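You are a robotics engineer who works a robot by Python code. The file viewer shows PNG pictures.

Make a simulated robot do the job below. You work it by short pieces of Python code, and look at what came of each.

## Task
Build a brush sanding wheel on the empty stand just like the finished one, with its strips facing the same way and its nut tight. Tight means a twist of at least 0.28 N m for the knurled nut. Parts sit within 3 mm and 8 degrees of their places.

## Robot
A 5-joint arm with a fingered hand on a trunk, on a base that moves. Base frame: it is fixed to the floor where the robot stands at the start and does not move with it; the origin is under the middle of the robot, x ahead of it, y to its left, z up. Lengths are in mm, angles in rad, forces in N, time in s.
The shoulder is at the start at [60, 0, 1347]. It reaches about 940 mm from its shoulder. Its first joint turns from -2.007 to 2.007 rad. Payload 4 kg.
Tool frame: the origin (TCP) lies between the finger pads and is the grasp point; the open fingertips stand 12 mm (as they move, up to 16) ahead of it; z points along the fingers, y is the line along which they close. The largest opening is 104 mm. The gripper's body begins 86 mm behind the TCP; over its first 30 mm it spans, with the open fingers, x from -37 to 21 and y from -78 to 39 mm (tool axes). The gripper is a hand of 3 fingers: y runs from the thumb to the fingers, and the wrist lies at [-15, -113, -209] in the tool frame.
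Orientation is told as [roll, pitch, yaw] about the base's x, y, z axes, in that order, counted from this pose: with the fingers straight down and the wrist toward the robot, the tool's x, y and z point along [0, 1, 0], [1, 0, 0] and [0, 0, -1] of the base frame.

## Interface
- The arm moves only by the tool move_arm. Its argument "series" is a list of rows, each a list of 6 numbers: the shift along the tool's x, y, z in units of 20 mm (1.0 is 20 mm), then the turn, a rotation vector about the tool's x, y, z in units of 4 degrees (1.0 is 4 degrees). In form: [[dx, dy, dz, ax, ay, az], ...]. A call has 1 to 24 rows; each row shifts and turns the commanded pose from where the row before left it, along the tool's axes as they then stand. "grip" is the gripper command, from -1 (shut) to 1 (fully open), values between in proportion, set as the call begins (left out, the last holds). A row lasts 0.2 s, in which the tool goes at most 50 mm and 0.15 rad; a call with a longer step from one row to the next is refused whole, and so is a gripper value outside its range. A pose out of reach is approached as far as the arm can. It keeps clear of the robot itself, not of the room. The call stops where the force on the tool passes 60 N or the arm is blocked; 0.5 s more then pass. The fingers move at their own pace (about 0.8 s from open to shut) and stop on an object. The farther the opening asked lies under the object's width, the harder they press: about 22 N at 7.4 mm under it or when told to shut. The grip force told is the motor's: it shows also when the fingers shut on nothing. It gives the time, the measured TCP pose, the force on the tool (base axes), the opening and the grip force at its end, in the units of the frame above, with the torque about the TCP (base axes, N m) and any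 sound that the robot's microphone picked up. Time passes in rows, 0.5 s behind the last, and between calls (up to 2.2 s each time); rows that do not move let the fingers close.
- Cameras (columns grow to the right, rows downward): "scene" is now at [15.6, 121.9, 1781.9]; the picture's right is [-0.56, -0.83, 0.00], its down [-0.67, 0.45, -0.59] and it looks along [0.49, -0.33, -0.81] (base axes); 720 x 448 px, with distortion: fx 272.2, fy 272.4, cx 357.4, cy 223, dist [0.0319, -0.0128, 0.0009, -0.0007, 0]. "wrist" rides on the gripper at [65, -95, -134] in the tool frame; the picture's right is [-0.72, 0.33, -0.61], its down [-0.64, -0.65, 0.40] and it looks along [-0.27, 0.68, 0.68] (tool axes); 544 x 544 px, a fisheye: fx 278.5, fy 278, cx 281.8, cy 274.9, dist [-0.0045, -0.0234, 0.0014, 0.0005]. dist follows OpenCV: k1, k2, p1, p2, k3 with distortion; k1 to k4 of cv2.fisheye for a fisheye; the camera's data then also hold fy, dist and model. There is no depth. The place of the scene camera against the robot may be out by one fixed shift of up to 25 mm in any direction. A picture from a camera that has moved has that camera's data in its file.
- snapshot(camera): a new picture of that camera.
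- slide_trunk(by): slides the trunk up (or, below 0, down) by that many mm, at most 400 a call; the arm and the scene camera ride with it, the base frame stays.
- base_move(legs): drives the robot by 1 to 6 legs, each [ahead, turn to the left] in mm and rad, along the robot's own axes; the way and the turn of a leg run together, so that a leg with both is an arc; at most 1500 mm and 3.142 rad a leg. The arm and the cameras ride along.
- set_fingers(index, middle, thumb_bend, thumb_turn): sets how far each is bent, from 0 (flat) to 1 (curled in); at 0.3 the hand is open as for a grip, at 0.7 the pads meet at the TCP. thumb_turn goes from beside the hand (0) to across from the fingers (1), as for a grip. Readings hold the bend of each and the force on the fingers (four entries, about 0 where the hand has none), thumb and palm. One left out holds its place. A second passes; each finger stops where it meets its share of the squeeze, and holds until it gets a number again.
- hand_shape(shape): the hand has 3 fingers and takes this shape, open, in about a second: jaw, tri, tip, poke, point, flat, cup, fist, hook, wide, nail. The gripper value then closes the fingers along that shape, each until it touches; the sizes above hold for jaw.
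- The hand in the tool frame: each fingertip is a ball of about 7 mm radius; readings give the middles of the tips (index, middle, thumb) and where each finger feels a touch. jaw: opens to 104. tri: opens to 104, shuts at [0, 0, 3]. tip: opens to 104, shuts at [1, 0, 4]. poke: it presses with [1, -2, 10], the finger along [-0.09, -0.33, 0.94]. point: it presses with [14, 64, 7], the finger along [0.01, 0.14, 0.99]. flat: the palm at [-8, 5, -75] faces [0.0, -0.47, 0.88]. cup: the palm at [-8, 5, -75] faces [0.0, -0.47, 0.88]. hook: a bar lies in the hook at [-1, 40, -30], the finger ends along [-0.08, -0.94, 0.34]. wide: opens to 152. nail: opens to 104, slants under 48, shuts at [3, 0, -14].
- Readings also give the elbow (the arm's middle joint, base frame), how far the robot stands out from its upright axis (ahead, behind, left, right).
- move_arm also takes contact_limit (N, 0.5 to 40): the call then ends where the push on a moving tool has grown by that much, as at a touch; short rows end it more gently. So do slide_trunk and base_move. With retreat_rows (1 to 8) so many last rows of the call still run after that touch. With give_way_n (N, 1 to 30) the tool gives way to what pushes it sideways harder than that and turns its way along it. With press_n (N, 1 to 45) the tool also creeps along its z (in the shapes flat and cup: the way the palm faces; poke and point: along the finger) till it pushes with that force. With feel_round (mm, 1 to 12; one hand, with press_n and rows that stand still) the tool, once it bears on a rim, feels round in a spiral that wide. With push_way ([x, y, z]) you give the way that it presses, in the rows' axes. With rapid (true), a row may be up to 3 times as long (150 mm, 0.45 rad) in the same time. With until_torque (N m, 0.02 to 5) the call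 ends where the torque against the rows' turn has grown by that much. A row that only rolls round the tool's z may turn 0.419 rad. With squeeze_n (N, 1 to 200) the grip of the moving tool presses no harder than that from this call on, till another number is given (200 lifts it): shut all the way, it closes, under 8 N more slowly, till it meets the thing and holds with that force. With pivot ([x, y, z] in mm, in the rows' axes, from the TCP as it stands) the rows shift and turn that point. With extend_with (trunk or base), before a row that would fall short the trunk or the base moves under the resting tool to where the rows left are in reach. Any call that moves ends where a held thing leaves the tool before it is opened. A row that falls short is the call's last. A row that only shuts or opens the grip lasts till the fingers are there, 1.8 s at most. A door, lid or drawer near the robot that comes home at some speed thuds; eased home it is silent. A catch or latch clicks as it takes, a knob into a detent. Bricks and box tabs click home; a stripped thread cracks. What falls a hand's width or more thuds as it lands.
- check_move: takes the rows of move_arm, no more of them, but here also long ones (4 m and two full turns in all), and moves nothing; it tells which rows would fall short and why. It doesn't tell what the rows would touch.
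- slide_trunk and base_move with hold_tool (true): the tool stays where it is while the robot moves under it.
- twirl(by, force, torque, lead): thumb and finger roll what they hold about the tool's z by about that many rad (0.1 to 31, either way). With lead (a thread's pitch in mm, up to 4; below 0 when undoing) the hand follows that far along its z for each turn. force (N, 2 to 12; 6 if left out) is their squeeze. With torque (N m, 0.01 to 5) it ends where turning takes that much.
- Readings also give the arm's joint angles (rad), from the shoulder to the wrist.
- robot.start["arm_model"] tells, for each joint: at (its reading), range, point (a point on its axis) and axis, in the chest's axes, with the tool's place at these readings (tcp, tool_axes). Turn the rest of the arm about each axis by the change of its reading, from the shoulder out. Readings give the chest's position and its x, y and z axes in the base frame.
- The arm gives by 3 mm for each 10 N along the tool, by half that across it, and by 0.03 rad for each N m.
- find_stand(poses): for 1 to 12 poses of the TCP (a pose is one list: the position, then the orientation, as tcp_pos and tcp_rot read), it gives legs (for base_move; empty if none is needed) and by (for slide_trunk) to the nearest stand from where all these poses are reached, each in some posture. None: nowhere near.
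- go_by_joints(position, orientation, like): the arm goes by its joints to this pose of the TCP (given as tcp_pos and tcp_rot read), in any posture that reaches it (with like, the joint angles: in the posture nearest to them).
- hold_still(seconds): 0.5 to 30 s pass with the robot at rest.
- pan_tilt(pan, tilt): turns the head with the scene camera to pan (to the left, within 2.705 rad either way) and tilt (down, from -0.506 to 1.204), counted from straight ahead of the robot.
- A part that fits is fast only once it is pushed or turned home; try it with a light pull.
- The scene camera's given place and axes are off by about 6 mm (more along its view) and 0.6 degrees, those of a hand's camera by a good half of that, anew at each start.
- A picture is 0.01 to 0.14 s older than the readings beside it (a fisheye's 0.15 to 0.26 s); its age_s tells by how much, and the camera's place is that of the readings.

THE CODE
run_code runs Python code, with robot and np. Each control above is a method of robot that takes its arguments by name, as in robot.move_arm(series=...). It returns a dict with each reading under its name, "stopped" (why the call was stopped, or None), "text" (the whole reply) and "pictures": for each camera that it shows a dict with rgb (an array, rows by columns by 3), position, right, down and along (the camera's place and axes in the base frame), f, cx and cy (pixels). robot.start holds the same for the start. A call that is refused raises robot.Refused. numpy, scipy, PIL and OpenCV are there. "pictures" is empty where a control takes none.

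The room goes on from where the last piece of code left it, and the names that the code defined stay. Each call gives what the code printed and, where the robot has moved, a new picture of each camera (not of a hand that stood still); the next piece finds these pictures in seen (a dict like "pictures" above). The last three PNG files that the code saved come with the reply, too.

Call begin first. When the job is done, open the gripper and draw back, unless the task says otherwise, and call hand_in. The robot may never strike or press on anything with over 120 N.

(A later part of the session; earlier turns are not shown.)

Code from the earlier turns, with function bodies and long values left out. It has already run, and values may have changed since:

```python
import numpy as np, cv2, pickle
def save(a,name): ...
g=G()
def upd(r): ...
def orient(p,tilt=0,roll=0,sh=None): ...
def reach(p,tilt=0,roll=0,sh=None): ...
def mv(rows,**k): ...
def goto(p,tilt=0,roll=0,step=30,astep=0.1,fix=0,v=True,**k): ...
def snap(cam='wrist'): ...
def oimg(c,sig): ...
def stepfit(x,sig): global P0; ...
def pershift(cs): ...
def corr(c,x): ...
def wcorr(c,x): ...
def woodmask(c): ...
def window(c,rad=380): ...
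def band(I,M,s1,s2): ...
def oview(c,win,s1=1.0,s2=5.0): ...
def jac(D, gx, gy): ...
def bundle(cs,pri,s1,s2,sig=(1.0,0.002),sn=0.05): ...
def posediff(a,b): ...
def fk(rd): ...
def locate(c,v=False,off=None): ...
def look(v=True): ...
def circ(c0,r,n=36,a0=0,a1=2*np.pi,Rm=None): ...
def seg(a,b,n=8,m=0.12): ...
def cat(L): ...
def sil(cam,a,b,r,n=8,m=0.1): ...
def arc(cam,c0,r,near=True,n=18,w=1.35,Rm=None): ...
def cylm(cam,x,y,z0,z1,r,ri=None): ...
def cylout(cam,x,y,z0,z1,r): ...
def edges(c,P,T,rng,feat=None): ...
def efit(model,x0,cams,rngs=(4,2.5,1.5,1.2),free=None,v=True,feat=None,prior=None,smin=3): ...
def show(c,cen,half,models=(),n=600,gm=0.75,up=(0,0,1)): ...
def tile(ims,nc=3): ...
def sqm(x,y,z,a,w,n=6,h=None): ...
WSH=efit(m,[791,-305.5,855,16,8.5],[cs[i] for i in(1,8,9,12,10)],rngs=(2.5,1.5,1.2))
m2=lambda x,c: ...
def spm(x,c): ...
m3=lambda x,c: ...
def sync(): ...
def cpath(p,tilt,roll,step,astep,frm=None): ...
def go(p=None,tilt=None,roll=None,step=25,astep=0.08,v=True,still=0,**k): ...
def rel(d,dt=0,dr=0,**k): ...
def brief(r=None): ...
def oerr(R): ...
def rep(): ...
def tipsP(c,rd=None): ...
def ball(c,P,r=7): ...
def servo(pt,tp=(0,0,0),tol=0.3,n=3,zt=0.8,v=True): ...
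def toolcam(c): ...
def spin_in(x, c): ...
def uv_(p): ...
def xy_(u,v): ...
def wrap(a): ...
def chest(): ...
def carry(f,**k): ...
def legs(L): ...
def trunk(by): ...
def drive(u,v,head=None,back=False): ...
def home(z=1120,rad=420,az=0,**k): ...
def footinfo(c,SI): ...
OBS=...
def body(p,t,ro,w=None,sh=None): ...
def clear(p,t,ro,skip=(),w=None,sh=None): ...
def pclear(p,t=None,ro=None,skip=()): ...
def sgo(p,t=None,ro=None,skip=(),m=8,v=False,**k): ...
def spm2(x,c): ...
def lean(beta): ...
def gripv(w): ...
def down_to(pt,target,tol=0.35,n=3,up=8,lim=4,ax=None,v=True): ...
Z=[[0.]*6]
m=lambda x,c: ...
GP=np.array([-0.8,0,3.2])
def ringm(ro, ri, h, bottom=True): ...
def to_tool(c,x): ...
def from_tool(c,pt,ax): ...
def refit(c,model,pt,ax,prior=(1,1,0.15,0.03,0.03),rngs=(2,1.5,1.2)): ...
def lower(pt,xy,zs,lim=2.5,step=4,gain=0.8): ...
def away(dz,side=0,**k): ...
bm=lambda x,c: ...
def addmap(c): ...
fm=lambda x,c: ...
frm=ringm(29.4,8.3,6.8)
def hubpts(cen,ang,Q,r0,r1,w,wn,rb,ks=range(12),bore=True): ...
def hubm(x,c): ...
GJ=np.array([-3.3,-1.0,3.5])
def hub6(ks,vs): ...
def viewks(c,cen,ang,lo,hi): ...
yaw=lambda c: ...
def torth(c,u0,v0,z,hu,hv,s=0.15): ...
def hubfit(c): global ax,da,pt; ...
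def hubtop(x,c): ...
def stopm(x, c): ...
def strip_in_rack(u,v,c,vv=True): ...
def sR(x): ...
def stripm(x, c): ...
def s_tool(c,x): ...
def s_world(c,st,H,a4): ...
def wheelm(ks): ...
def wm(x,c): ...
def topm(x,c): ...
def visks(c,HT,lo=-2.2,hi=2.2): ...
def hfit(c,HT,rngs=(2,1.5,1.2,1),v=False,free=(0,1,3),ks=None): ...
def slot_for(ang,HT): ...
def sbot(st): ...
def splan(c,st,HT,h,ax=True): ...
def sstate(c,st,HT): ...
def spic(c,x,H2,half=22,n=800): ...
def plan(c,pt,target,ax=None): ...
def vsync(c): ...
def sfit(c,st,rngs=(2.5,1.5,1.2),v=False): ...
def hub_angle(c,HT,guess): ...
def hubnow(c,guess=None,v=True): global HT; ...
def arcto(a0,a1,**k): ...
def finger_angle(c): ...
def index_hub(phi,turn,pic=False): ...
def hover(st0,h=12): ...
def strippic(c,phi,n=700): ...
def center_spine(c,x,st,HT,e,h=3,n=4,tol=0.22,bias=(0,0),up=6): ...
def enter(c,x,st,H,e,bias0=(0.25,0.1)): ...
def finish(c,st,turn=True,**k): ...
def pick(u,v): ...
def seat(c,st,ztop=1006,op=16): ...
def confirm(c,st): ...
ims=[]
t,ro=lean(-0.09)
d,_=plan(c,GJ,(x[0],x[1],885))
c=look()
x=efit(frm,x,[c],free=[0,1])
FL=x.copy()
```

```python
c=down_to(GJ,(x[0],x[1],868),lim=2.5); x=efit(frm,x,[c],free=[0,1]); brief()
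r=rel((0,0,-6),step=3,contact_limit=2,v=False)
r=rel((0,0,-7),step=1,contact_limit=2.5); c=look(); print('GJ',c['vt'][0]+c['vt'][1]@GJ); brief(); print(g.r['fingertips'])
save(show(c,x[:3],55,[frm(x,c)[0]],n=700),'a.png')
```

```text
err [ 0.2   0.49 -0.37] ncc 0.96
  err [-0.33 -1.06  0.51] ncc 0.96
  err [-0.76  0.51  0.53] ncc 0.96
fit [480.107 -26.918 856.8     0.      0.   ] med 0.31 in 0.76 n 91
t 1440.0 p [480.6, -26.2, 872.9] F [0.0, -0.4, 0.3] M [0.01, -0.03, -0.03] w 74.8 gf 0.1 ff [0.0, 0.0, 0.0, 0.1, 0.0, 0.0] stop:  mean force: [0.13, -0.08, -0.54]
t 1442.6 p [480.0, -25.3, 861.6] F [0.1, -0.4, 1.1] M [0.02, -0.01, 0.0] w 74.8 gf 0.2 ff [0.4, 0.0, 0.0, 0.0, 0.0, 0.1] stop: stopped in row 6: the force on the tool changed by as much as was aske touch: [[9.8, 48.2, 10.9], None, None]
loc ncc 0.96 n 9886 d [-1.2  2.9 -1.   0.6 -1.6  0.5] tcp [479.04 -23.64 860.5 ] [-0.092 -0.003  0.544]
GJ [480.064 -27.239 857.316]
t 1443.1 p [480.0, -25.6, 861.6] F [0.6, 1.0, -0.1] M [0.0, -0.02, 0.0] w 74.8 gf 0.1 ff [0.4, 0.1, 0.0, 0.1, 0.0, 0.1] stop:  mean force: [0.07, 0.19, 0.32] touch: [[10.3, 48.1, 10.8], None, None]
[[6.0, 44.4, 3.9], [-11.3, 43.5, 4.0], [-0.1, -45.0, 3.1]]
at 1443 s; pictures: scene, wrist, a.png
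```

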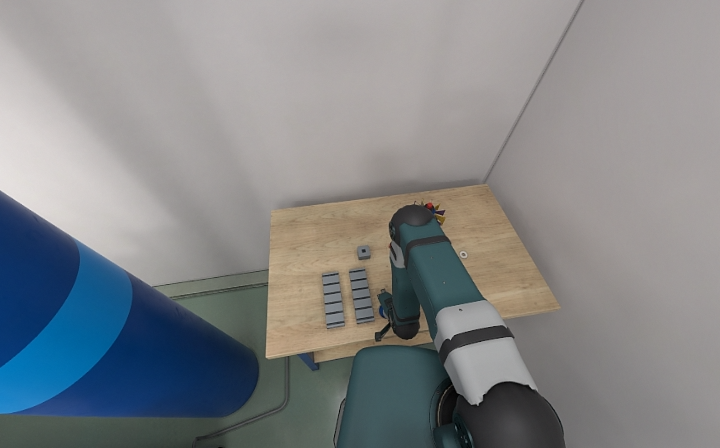

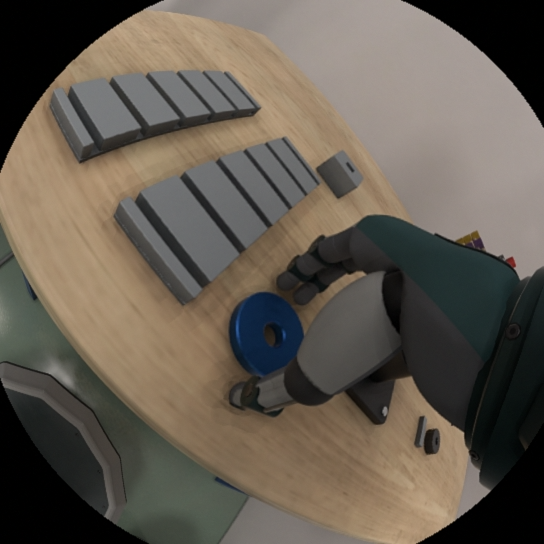

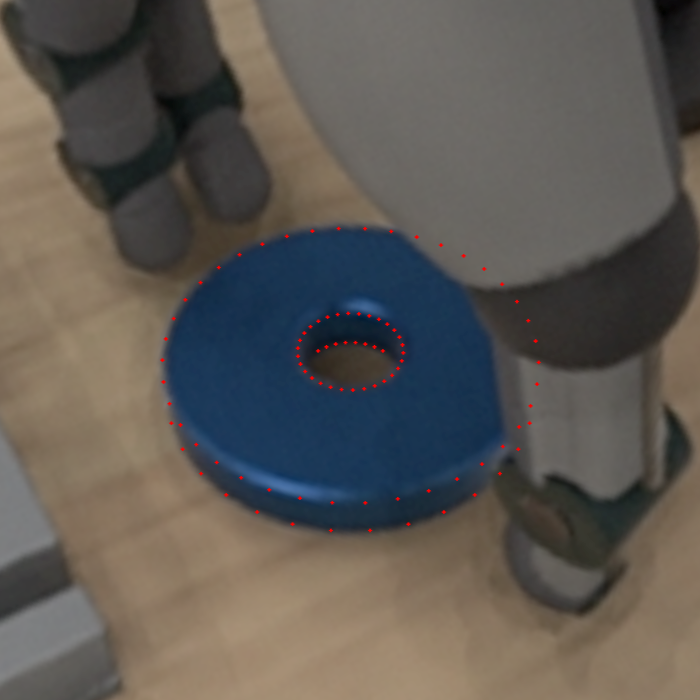

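```python
t,ro=lean(-0.045); go(None,t,ro,contact_limit=3)
mv(Z*5,press_n=3); brief()
mv(Z*4,grip=gripv(62),squeeze_n=12); brief()
mv(Z*5,grip=-1,squeeze_n=12); brief()
c=look(); vsync(c); print('GJ',c['vt'][0]+c['vt'][1]@GJ); x=efit(frm,x,[c],prior=(1,1,0.15,0.03,0.03)); pt,ax=to_tool(c,x); print(pt,ax); a0=show(c,x[:3],55,[frm(x,c)[0]],n=600)
rel((0,0,15),step=3); c=look(); x,pt,ax=refit(c,frm,pt,ax); print(pt,ax); brief()
upd(robot.hold_still(seconds=8)); c=look(); x,pt,ax=refit(c,frm,pt,ax); print(pt,ax); brief()
save(tile([a0,show(c,x[:3],55,[frm(x,c)[0]],n=600)],2),'a.png')
```

```text
t 1443.9 p [479.6, -25.7, 861.2] F [0.2, -0.4, -0.1] M [0.03, -0.03, 0.0] w 74.8 gf 0.1 ff [0.0, 0.0, 0.1, 0.0, 0.0, 0.1] stop: 
t 1445.4 p [480.1, -26.1, 861.6] F [0.2, 0.4, 2.9] M [0.03, -0.03, 0.03] w 75.4 gf 0.1 ff [1.5, 0.4, 0.0, 0.1, 1.3, 0.1] stop:  mean force: [-0.25, 0.23, 2.39] touch: [[9.4, 47.5, 10.6], [-6.8, 44.3, 11.6], [3.7, -51.1, 10.8]]
t 1446.7 p [480.6, -26.2, 862.1] F [0.5, -0.3, 4.2] M [0.07, -0.06, 0.03] w 55.3 gf 0.3 ff [3.6, 0.1, 0.1, 0.1, 1.5, 0.0] stop:  mean force: [0.14, -0.03, 4.04] touch: [[8.6, 36.0, 9.3], None, [2.8, -35.9, 9.2]]
t 1448.1 p [480.6, -26.3, 862.1] F [0.4, 0.5, 4.3] M [0.05, 0.0, -0.03] w 51.5 gf 11.7 ff [9.0, 3.6, 0.0, 0.0, 12.4, 0.0] stop:  mean force: [0.35, -0.21, 4.82] touch: [[5.7, 31.8, 6.4], [-9.6, 28.8, 4.3], [1.1, -29.1, 5.0]]
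loc ncc 0.96 n 10550 d [-1.5  1.2 -1.7  1.9 -2.3  0.4] tcp [479.67 -24.23 860.54] [-0.045 -0.007  0.471]
GJ [480.371 -27.747 857.183]
fit [479.668 -26.857 857.985  -0.005   0.005] med 0.23 in 0.76 n 87
[-2.225 -1.217  2.647] [-0.043  0.014 -0.999]
t 1450.1 p [481.4, -26.4, 876.1] F [-0.1, 0.9, 0.0] M [-0.01, -0.03, -0.01] w 51.4 gf 12.4 ff [7.1, 3.5, 0.1, 0.1, 11.0, 0.0] stop:  touch: [[4.8, 28.9, 3.7], [-10.2, 28.1, 3.9], [0.2, -28.2, 3.0]]
loc ncc 0.96 n 11445 d [-1.   2.4 -2.3  0.5 -3.4 -0.1] tcp [479.43 -23.62 873.29] [-0.044 -0.004  0.473]
fit [479.278 -26.335 870.814  -0.02    0.01 ] med 0.29 in 0.71 n 87
[-2.232 -1.381  2.567] [-0.031  0.022 -0.999]
t 1450.6 p [481.3, -26.4, 876.0] F [-0.7, -0.9, -0.3] M [-0.01, -0.02, 0.01] w 51.4 gf 12.4 ff [7.1, 3.5, 0.1, 0.0, 10.9, 0.0] stop:  mean force: [0.28, 0.02, -0.55] touch: [[4.7, 28.6, 3.4], [-10.0, 28.5, 4.0], [0.1, -27.2, 2.6]]
loc ncc 0.96 n 11466 d [-1.1  2.4 -2.4  0.5 -3.2  0.1] tcp [479.36 -23.66 873.2 ] [-0.044 -0.004  0.473]
fit [479.371 -26.446 870.744  -0.003   0.031] med 0.35 in 0.61 n 87
[-2.378 -1.266  2.559] [-0.056  0.033 -0.998]
t 1459.1 p [481.3, -26.4, 875.9] F [-0.2, 0.3, -0.8] M [0.01, 0.0, -0.01] w 51.0 gf 11.6 ff [7.8, 3.9, 0.0, 0.1, 10.8, 0.1] stop:  mean force: [0.02, 0.21, -0.35] touch: [[4.4, 29.5, 3.8], [-9.3, 28.8, 3.4], [-0.1, -28.0, 2.9]]
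at 1459 s; pictures: scene, wrist, a.png
```

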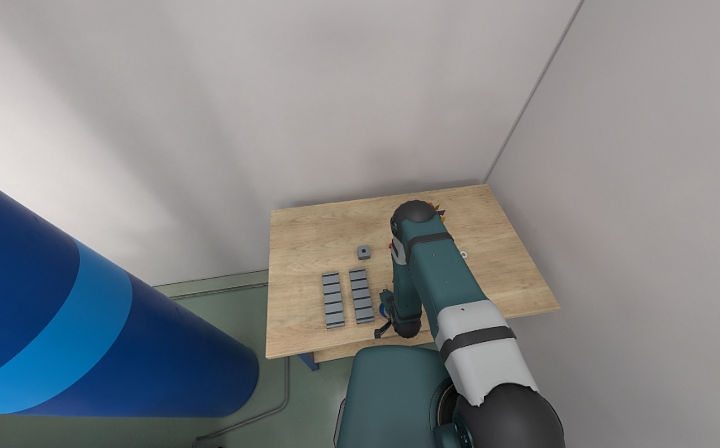

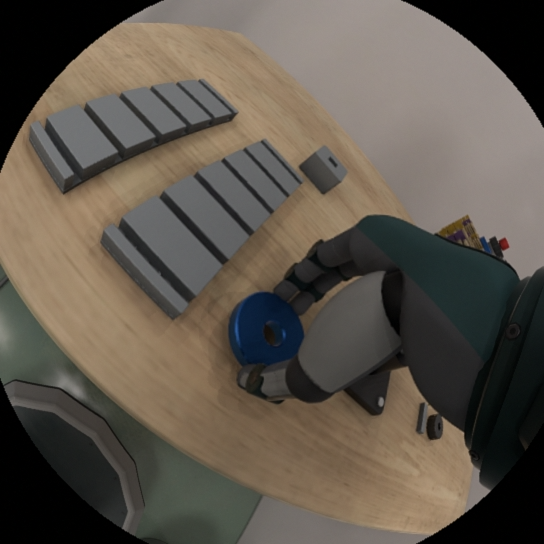

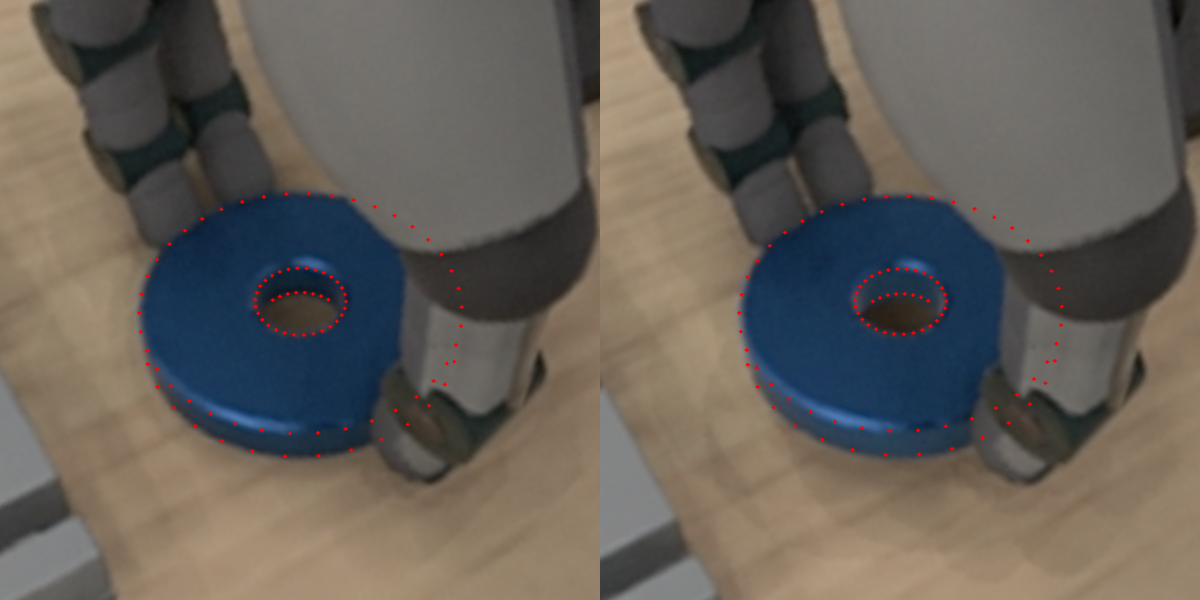

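```python
pt=np.array([-2.25,-1.25,2.6]); ax=np.array([-0.043,0.01,-0.999])
r=go((g.cmd[0][0],g.cmd[0][1],1060),step=14); assert not r['stopped']
r=go((586,-95,1060),step=12); assert not r['stopped']
c=look(); x,p_,a_=refit(c,frm,pt,ax); print(p_,a_); brief()
save(show(c,x[:3],55,[frm(x,c)[0],circ((584.6,-97.2,1033.4),6)[0]],n=800),'a.png')
```

```text
t 1462.4 p [479.8, -26.4, 1059.8] F [-0.1, 0.0, -1.5] M [0.02, 0.03, -0.01] w 50.8 gf 12.1 ff [7.3, 4.5, 0.0, 0.0, 11.6, 0.0] stop:  touch: [[4.6, 28.7, 4.4], [-9.5, 27.8, 4.6], [1.0, -28.0, 3.6]]
t 1464.9 p [586.3, -97.3, 1060.7] F [0.3, -0.1, -0.5] M [-0.01, -0.02, 0.0] w 50.8 gf 12.0 ff [7.4, 4.5, 0.0, 0.0, 11.6, 0.0] stop:  touch: [[4.4, 29.2, 4.3], [-9.6, 28.1, 3.7], [0.6, -27.8, 2.9]]
loc ncc 0.98 n 20322 d [-0.1  1.7 -0.2  0.3 -1.8  2. ] tcp [ 584.87  -96.65 1060.21] [-0.048 -0.005  0.218]
fit [ 583.747  -98.767 1057.685   -0.026    0.004] med 0.27 in 0.79 n 90
[-1.705 -1.566  2.604] [-0.024  0.014 -1.   ]
t 1465.4 p [586.1, -97.5, 1060.7] F [-0.7, -0.7, -1.0] M [0.0, -0.01, 0.01] w 50.8 gf 12.5 ff [7.4, 4.6, 0.1, 0.0, 11.6, 0.0] stop:  mean force: [0.27, 0.2, -0.7] touch: [[5.1, 29.6, 4.3], [-9.0, 28.4, 3.1], [1.0, -27.7, 3.5]]
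at 1465 s; pictures: scene, wrist, a.png
```

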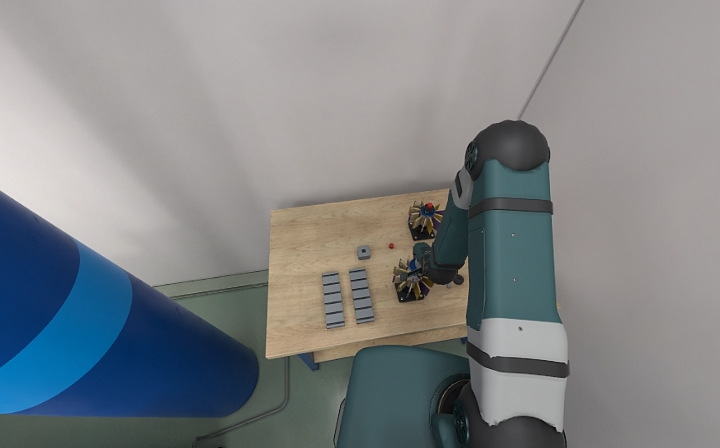

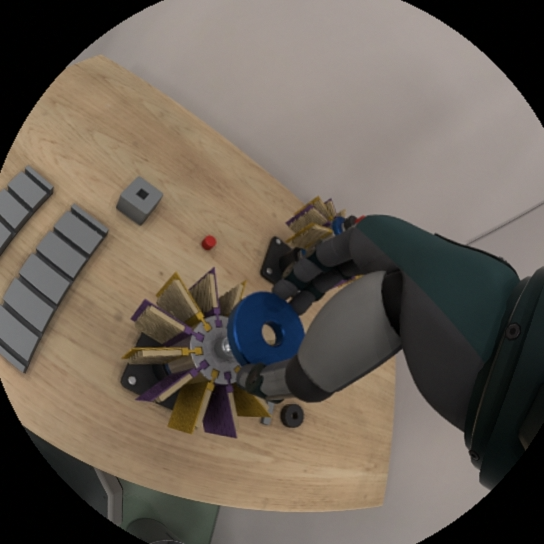

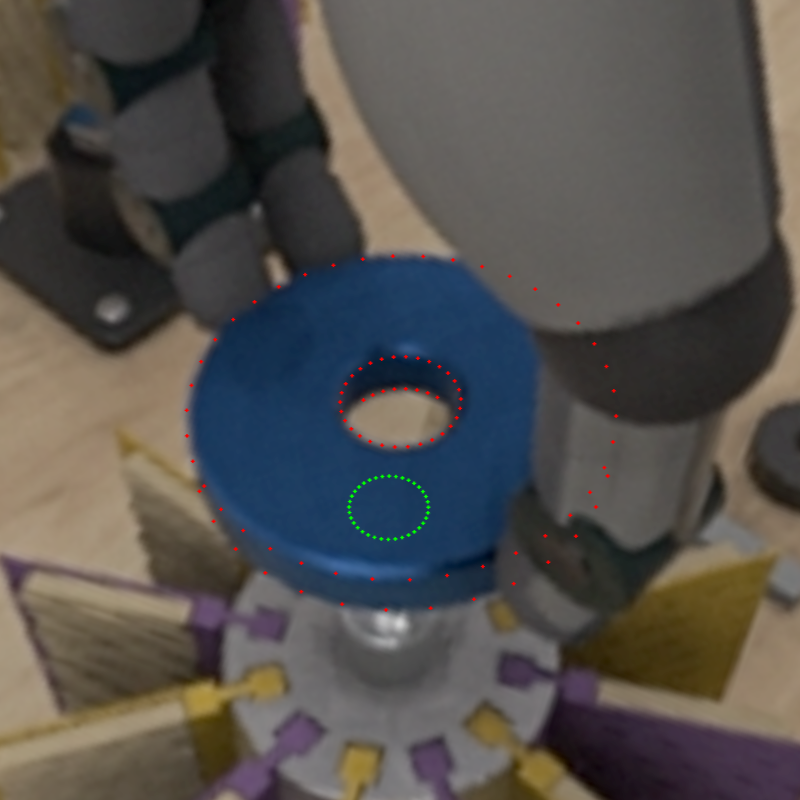

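```python
pt=np.array([-1.9,-1.45,2.6]); ax=np.array([-0.038,0.01,-0.999]); SXY=np.array([584.6,-97.2])
c=down_to(pt,np.r_[SXY,1045],ax=ax,tol=0.5); x,p_,a_=refit(c,frm,pt,ax); print(p_,a_)
c=lower(pt,SXY,[1036,1027,1021],lim=2,step=3); x,p_,a_=refit(c,frm,pt,ax); print(p_,a_); brief()
save(show(c,x[:3],45,[frm(x,c)[0],circ((584.6,-97.2,1033.4),6)[0]],n=800),'a.png')
```

```text
err [-0.26  0.64  0.08] ncc 0.98
  err [-0.34  0.01 -0.64] ncc 0.98
fit [ 584.966  -97.196 1045.624    0.02     0.021] med 0.23 in 0.72 n 89
[-1.891 -1.423  2.614] [-0.06   0.021 -0.998]
  at [ 584.62  -96.84 1035.42] F [0.0, 1.1, -0.3] w 50.4 [7.7, 3.8, 0.0, 0.1, 11.2, 0.1]
  at [ 584.58  -96.6  1026.64] F [-0.2, -0.9, -0.6] w 50.3 [7.7, 3.9, 0.0, 0.0, 11.2, 0.1]
  at [ 584.8   -97.11 1021.78] F [-0.5, -0.5, -0.7] w 50.3 [7.3, 3.9, 0.0, 0.0, 11.0, 0.0]
fit [ 584.558  -97.269 1021.765    0.034    0.015] med 0.31 in 0.61 n 85
[-2.01  -1.724  2.614] [-0.073  0.012 -0.997]
t 1474.8 p [587.4, -95.7, 1025.5] F [-0.5, -0.5, -0.7] M [-0.02, 0.02, -0.02] w 50.3 gf 12.2 ff [7.3, 3.9, 0.0, 0.0, 11.0, 0.0] stop:  mean force: [0.17, -0.32, -0.42] touch: [[4.9, 29.1, 4.6], [-9.6, 27.8, 3.9], [0.2, -28.6, 3.7]]
at 1475 s; pictures: scene, wrist, a.png
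```

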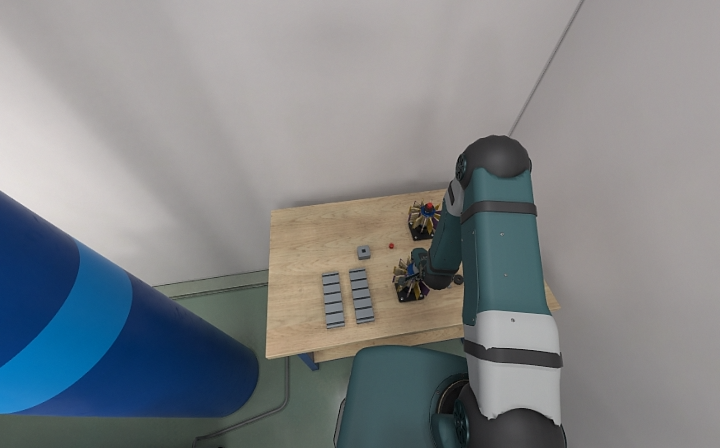

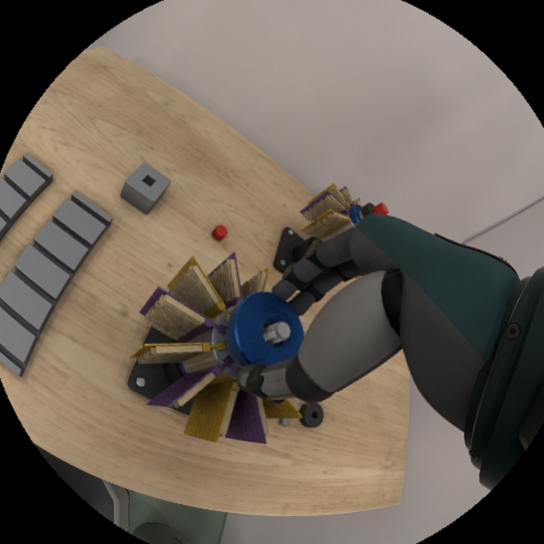

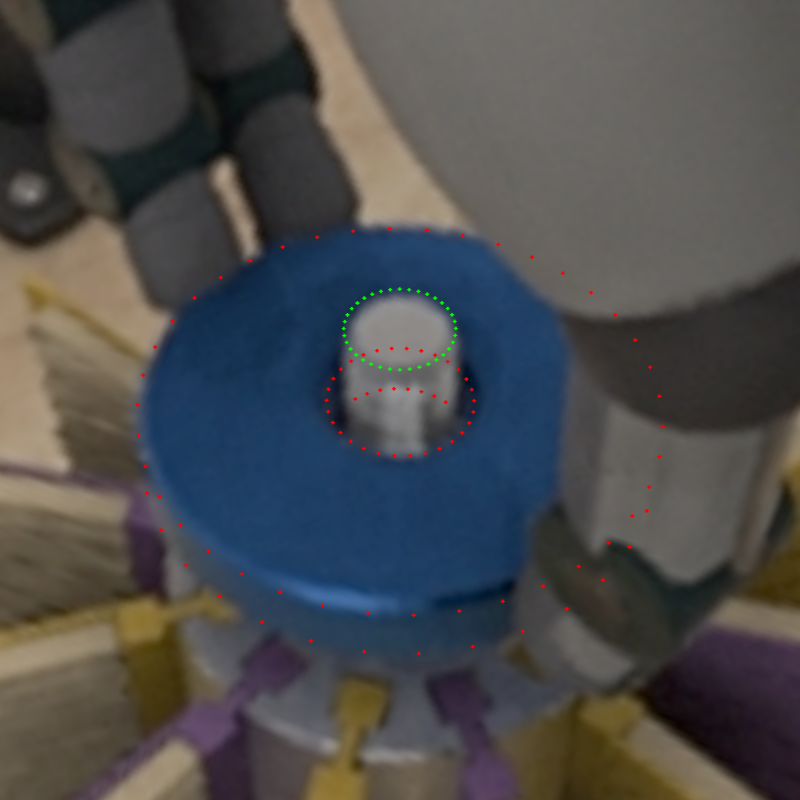

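```python
c=lower(pt,SXY,[1016,1011,1006,1001.5],lim=2.5,step=2); x,p_,a_=refit(c,frm,pt,ax); print(p_,a_); brief()
save(show(c,x[:3],45,[frm(x,c)[0],circ((584.6,-97.2,1033.4),6)[0]],n=800),'a.png')
```

```text
at [ 584.03  -97.93 1015.69] F [-0.6, 0.9, -0.5] w 50.3 [7.3, 3.9, 0.0, 0.0, 11.0, 0.1]
  at [ 584.58  -97.19 1010.79] F [-1.0, -0.6, 0.0] w 50.3 [7.2, 3.9, 0.1, 0.0, 10.9, 0.0]
  at [ 584.82  -97.01 1006.02] F [-0.8, -1.0, -0.9] w 50.8 [7.0, 4.6, 0.0, 0.0, 11.4, 0.0]
  at [ 584.56  -97.27 1001.52] F [0.7, -0.1, -0.4] w 50.9 [7.5, 4.5, 0.1, 0.0, 11.0, 0.0]
fit [ 584.914  -97.259 1001.541   -0.057    0.014] med 0.24 in 0.68 n 79
[-1.959 -1.1    2.586] [ 0.017  0.029 -0.999]
t 1481.8 p [585.5, -95.4, 1005.2] F [0.7, -0.1, -0.4] M [-0.02, 0.03, -0.02] w 50.9 gf 11.9 ff [7.5, 4.5, 0.1, 0.0, 11.0, 0.0] stop:  mean force: [0.87, -0.4, -0.4] touch: [[5.2, 29.4, 3.5], [-8.7, 28.4, 4.1], [0.8, -28.1, 2.6]]
at 1482 s; pictures: scene, wrist, a.png
```

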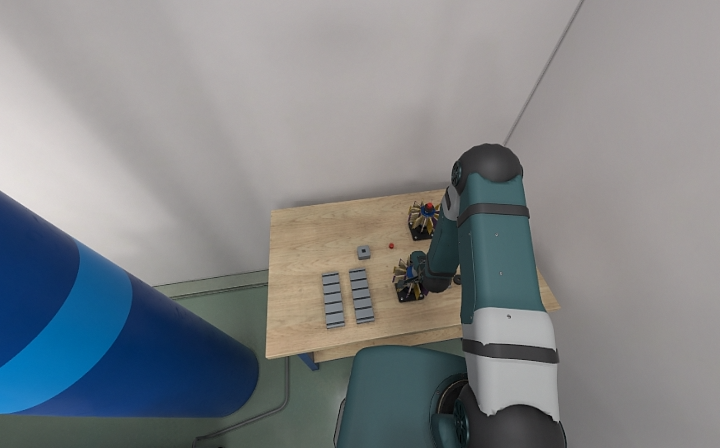

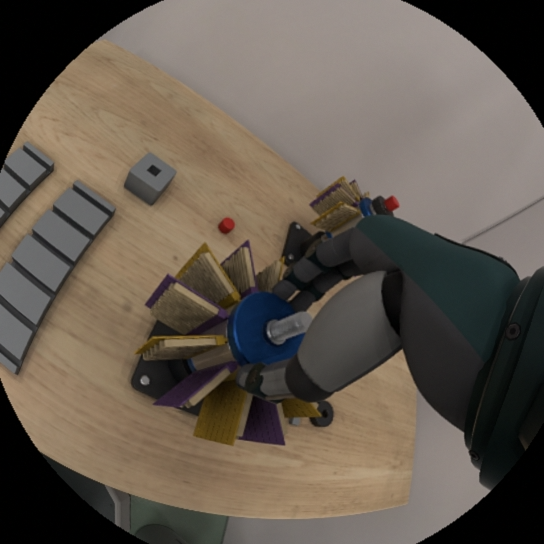

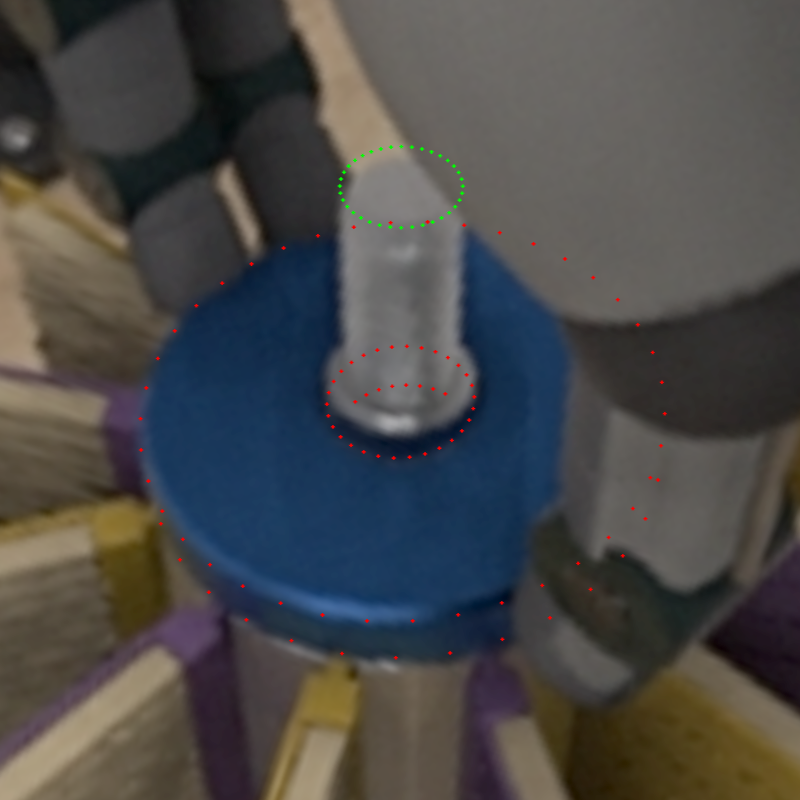

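```python
r=rel((0,0,-3),step=0.7,contact_limit=2,still=2); c=look(); print(c['vt'][0]+c['vt'][1]@pt)
mv(Z*4,grip=gripv(74)); brief(); rel((0,0,55),step=10,contact_limit=3); c=look()
t,ro=lean(0.3); sgo((600,-135,1075),t,ro); c=look()
x=efit(frm,[584.6,-97.2,1000.5,0,0],[c],free=[0,1,2]); 
save(tile([show(c,x[:3],50,[frm(x,c)[0]],n=800),show(c,(876.8,-117.5,1005),50,n=800)],2),'a.png')
```

```text
t 1483.0 p [586.3, -95.6, 1004.5] F [-0.7, 0.4, -0.2] M [0.01, -0.05, 0.0] w 46.3 gf 12.2 ff [7.0, 3.7, 0.0, 0.0, 10.6, 0.0] stop: stopped in row 3: the force on the tool changed by as much as was aske touch: [[6.5, 29.0, 3.9], [-9.1, 28.9, 7.3], [0.1, -28.1, 2.7]]
loc ncc 0.98 n 23466 d [ 0.3  1.6  1.1 -1.   0.   0.2] tcp [ 585.64  -94.8  1003.24] [-0.036 -0.005  0.204]
[ 584.631  -97.042 1000.707]
t 1485.3 p [586.3, -95.7, 1004.5] F [0.0, -0.2, 0.8] M [0.01, 0.0, 0.02] w 72.6 gf 0.1 ff [0.0, 0.1, 0.0, 0.0, 0.0, 0.1] stop:  mean force: [0.15, 0.0, 0.11]
t 1487.9 p [585.9, -96.1, 1059.7] F [0.1, 0.0, 0.0] M [-0.01, -0.02, 0.03] w 72.6 gf 0.1 ff [0.1, 0.0, 0.0, 0.0, 0.0, 0.0] stop: 
loc ncc 0.98 n 21060 d [-1.9  0.4 -0.7  0.8 -0.3 -0.2] tcp [ 584.8   -94.86 1059.31] [-0.036 -0.004  0.204]
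loc ncc 0.98 n 20129 d [ 0.3  0.1  0.2  0.7 -1.   1.4] tcp [ 599.18 -138.05 1076.17] [ 0.299 -0.002 -0.355]
fit [585.563 -97.297 998.594   0.      0.   ] med 0.37 in 0.62 n 89
at 1491 s; pictures: scene, wrist, a.png
```

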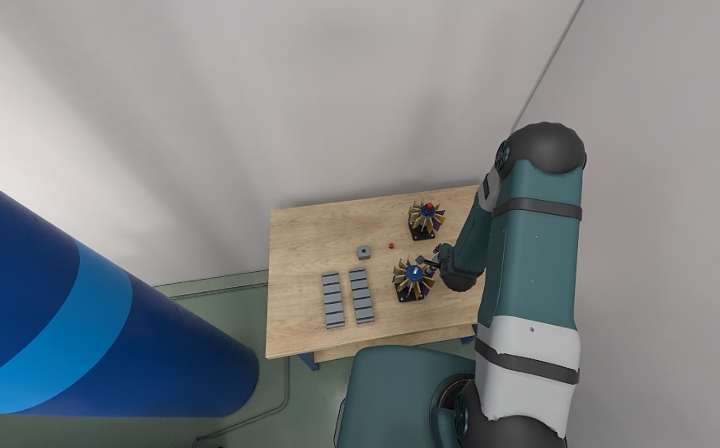

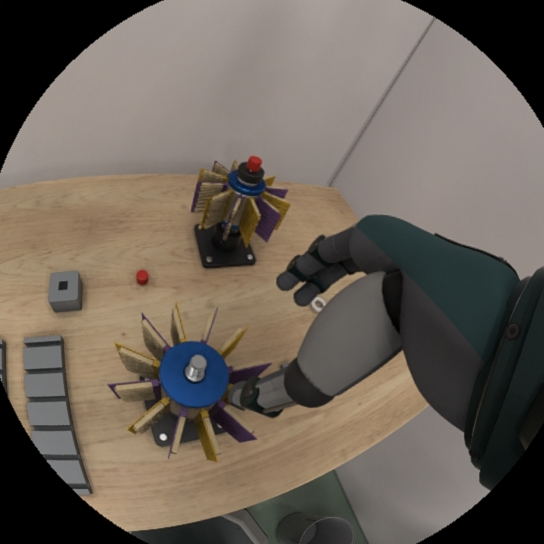

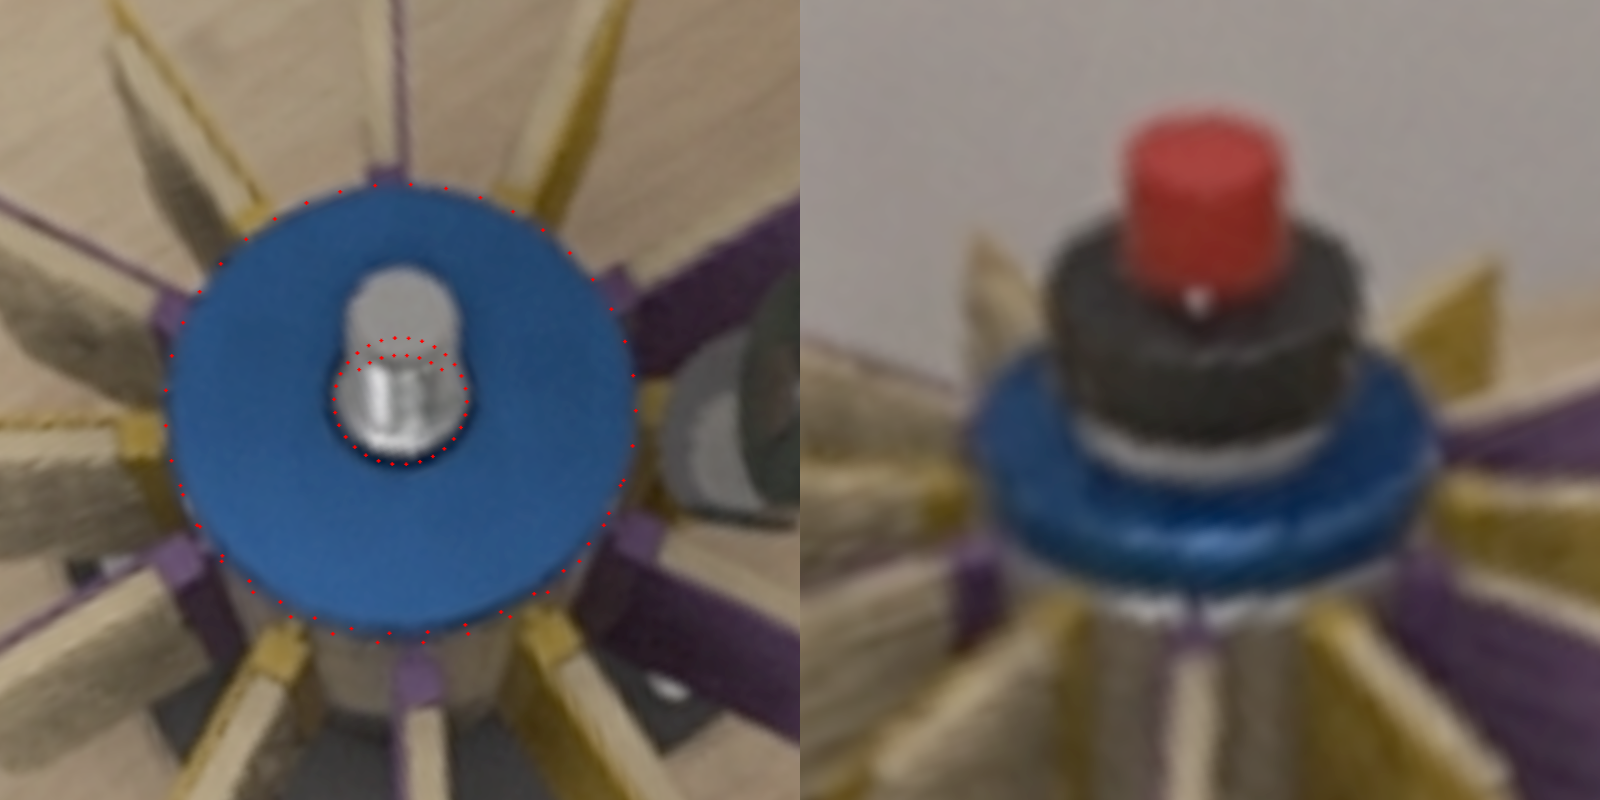

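```python
OBS['wheel']=[(584.7,-97.2,77,994),(584.7,-97.2,31,1003)]
upd(robot.hand_shape(shape='nail')); mv(Z*3,grip=gripv(42)); brief(); print(g.r['fingertips'])
sgo((WSH[0]-10,WSH[1],1070),0,0); sgo((WSH[0],WSH[1],900),0,0,step=18); c=look()
wm=ringm(16,8.15,5.7); x=efit(wm,[WSH[0],WSH[1],855.7,0,0],[c],free=[0,1]); 
print(reach((WSH[0],WSH[1],845),0,0))
save(show(c,x[:3],55,[wm(x,c)[0]],n=800),'a.png')
```

```text
t 1494.2 p [598.9, -137.5, 1076.4] F [-1.3, 0.5, -0.6] M [0.0, 0.02, 0.0] w 43.1 gf 0.0 ff [0.0, 0.1, 0.0, 0.0, 0.1, 0.0] stop:  mean force: [0.35, -0.08, 0.01]
[[1.2, 28.7, -13.5], [-9.4, -4.0, -47.1], [0.1, -27.8, -15.2]]
loc ncc 0.98 n 34732 d [ 2.3 -0.4 -1.7  0.4 -0.3  1.1] tcp [ 790.76 -310.94  900.46] [-0.001 -0.001 -0.242]
fit [ 792.058 -305.739  855.7      0.       0.   ] med 0.17 in 0.92 n 90
(np.float64(661.7391305418298), np.float64(518.2788003295635), np.float64(-411.4435101191964), np.float64(698.0655092461351))
at 1500 s; pictures: scene, wrist, a.png
```

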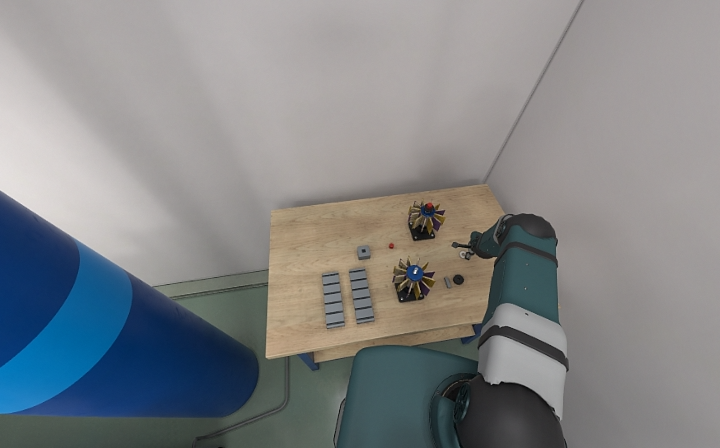

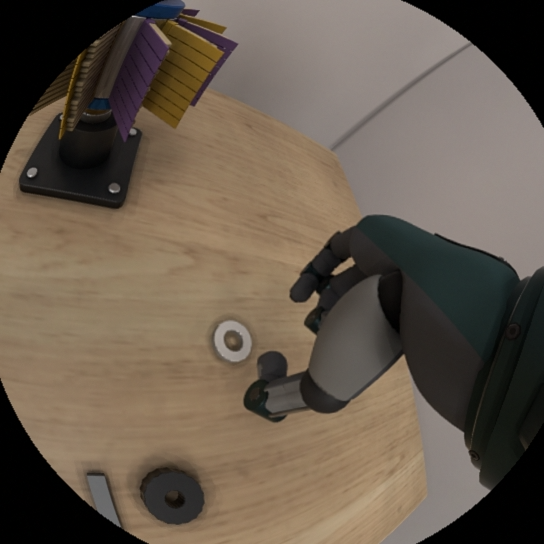

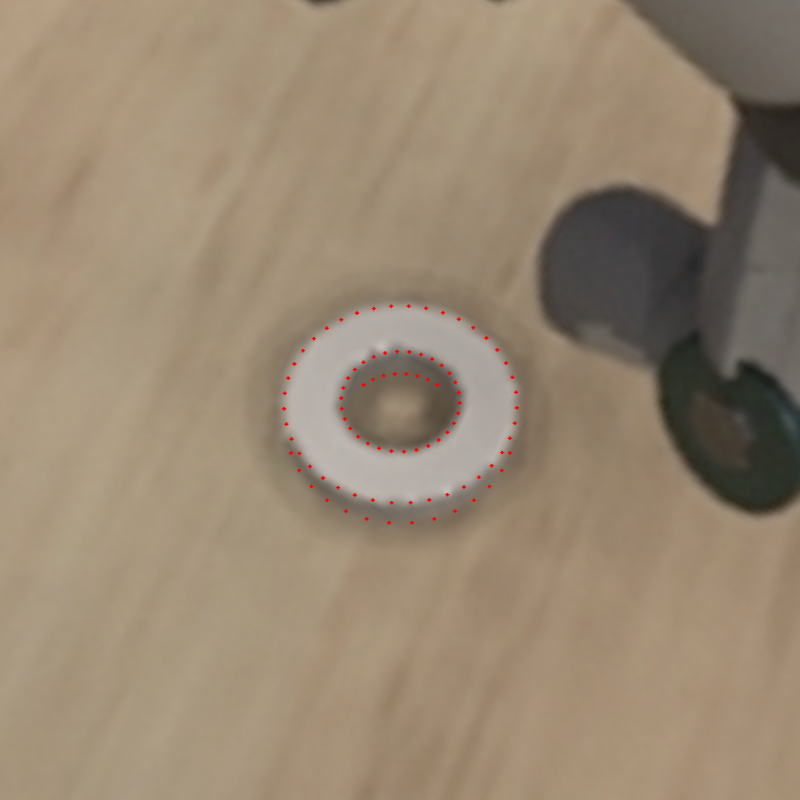

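```python
GN=np.array([-0.5,-1.0,-14.5]); W0=x.copy()
d,_=plan(c,GN,(x[0],x[1],880)); rel(d[:3],step=10,v=False,contact_limit=2)
c=down_to(GN,(x[0],x[1],866),lim=2,tol=0.5); brief()
r=rel((0,0,-12),step=1.2,contact_limit=2); c=look(); print('GN',c['vt'][0]+c['vt'][1]@GN); brief(); print(g.r['fingertips'])
x=efit(wm,x,[c],free=[0,1])
save(show(c,x[:3],45,[wm(x,c)[0],[c['vt'][0]+c['vt'][1]@(np.array(q)+[-1.3,-1,-0.3]) for q in g.r['fingertips']]],n=800),'a.png')
```

```text
err [-0.02  1.01 -0.12] ncc 0.98
  err [-0.35  0.51 -0.18] ncc 0.98
  err [ 0.62 -1.12 -0.73] ncc 0.98
t 1508.2 p [790.3, -303.5, 853.1] F [-0.4, -0.4, -0.2] M [0.03, 0.01, -0.02] w 43.1 gf 0.0 ff [0.0, 0.1, 0.0, 0.1, 0.1, 0.0] stop:  mean force: [0.14, 0.08, -0.48]
t 1510.8 p [791.6, -303.6, 843.7] F [0.1, 0.3, 1.8] M [-0.03, -0.03, 0.05] w 42.5 gf 0.1 ff [1.9, 0.0, 0.0, 0.0, 0.1, 0.0] stop: stopped in row 10: the force on the tool changed by as much as was ask touch: [[5.0, 24.1, -6.2], None, None]
loc ncc 0.98 n 25405 d [ 2.   0.3 -1.3 -2.4 -1.  -0.1] tcp [ 794.06 -304.51  842.49] [ 0.001 -0.002 -0.233]
GN [ 792.941 -304.768  856.99 ]
t 1511.3 p [791.5, -303.6, 843.7] F [-0.2, -0.3, 1.5] M [0.0, -0.07, 0.01] w 42.5 gf 0.1 ff [2.1, 0.0, 0.1, 0.0, 0.0, 0.0] stop:  mean force: [0.13, -0.35, 1.99] touch: [[5.2, 23.9, -6.1], None, None]
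[[1.2, 28.7, -13.5], [-9.4, -4.0, -47.1], [0.1, -27.8, -15.2]]
fit [ 791.949 -305.531  855.7      0.       0.   ] med 0.28 in 0.70 n 90
at 1511 s; pictures: scene, wrist, a.png
```

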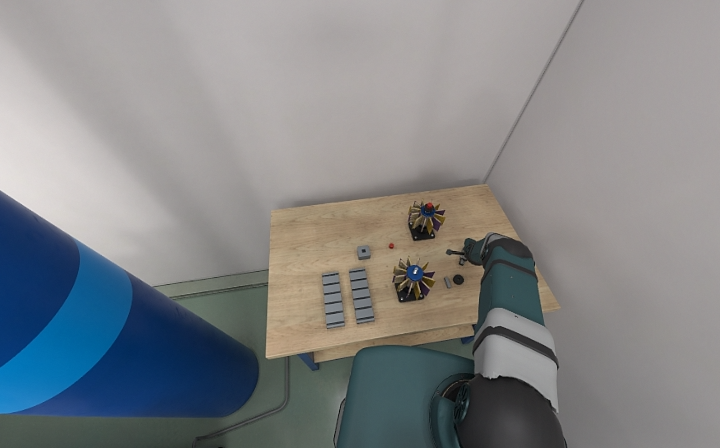

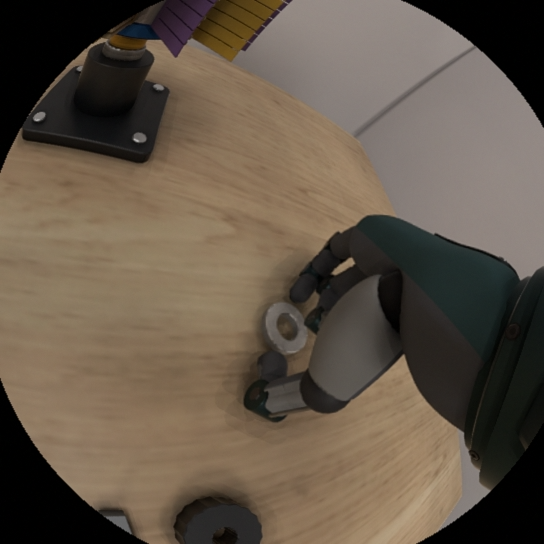

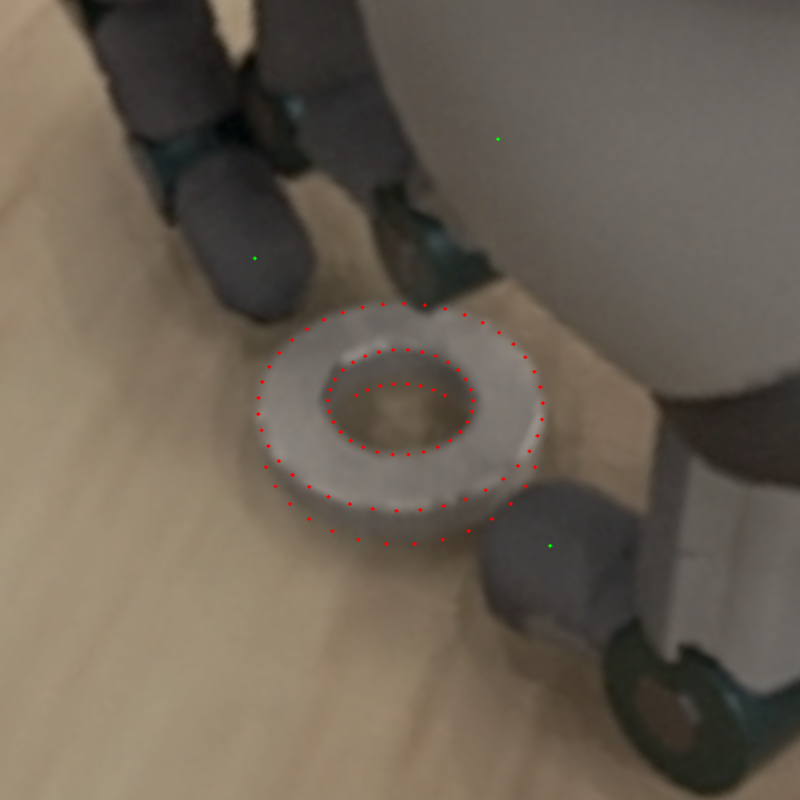

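```python
d=np.array([x[0],x[1]])-(c['vt'][0]+c['vt'][1]@GN)[:2]; print(d)
rel((d[0]*0.8,d[1]*0.8,1.5),0.025,v=False); mv(Z*8,press_n=3); brief(); c=look(); print('GN',c['vt'][0]+c['vt'][1]@GN)
mv(Z*6,grip=-1,squeeze_n=5,press_n=3); brief(); print(g.r['fingertips'])
c=look(); vsync(c); x=efit(wm,x,[c],prior=(1,1,0.15,0.05,0.05)); pt,ax=to_tool(c,x); print(pt,ax); a0=show(c,x[:3],40,[wm(x,c)[0]],n=600)
rel((0,0,16),step=4); c=look(); x,pt,ax=refit(c,wm,pt,ax,prior=(1,1,0.15,0.1,0.1)); print(pt,ax); brief()
save(tile([a0,show(c,x[:3],40,[wm(x,c)[0]],n=600)],2),'a.png')
```

```text
[-0.993 -0.762]
t 1513.6 p [790.9, -305.4, 842.2] F [0.5, -0.8, 2.7] M [0.0, 0.06, 0.05] w 41.5 gf 0.0 ff [0.2, 0.0, 0.1, 0.1, 2.9, 0.0] stop:  mean force: [-0.01, -0.36, 2.62] touch: [None, None, [-1.8, -26.7, -7.4]]
loc ncc 0.98 n 24761 d [ 1.3 -0.9 -1.7 -1.2 -1.2 -1.1] tcp [ 792.38 -305.1   842.3 ] [-0.    -0.02  -0.233]
GN [ 791.003 -305.286  856.772]
t 1516.0 p [790.6, -305.2, 842.1] F [-0.9, -0.4, 2.5] M [0.03, 0.04, 0.02] w 26.5 gf 4.9 ff [5.8, 0.0, 0.0, 0.0, 7.2, 0.0] stop:  mean force: [-0.83, -0.16, 2.79] touch: [[1.7, 14.8, -10.9], None, [1.1, -17.5, -10.0]]
[[2.9, 19.8, -13.9], [-9.7, -3.6, -54.8], [1.5, -21.6, -14.5]]
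loc ncc 0.98 n 25085 d [ 1.3 -0.8 -1.7 -1.3 -1.3 -1. ] tcp [ 791.98 -304.86  842.24] [-0.    -0.021 -0.233]
fit [ 788.365 -304.615  855.705    0.007   -0.015] med 0.20 in 0.81 n 89
[ -0.594  -3.292 -13.543] [-0.01   0.008 -1.   ]
t 1517.6 p [791.1, -303.1, 858.3] F [0.3, -0.3, -0.4] M [0.0, 0.02, 0.03] w 25.8 gf 4.9 ff [4.7, 0.0, 0.0, 0.0, 4.5, 0.1] stop:  touch: [[0.9, 14.7, -10.0], None, [1.5, -17.0, -11.1]]
loc ncc 0.98 n 27597 d [ 2.2 -0.9 -1.3  0.1 -0.7  0. ] tcp [ 792.73 -305.61  857.33] [-0.    -0.022 -0.234]
fit [ 788.397 -304.673  870.771   -0.009   -0.019] med 0.26 in 0.71 n 84
[ -0.099  -4.137 -13.54 ] [ 0.004  0.002 -1.   ]
t 1518.1 p [791.1, -302.9, 857.9] F [0.0, 0.2, -0.7] M [0.0, -0.01, 0.04] w 25.8 gf 4.9 ff [4.7, 0.0, 0.1, 0.0, 4.4, 0.0] stop:  mean force: [0.06, -0.05, -0.28] touch: [[0.7, 14.6, -10.0], None, [0.4, -17.1, -10.5]]
at 1518 s; pictures: scene, wrist, a.png
```

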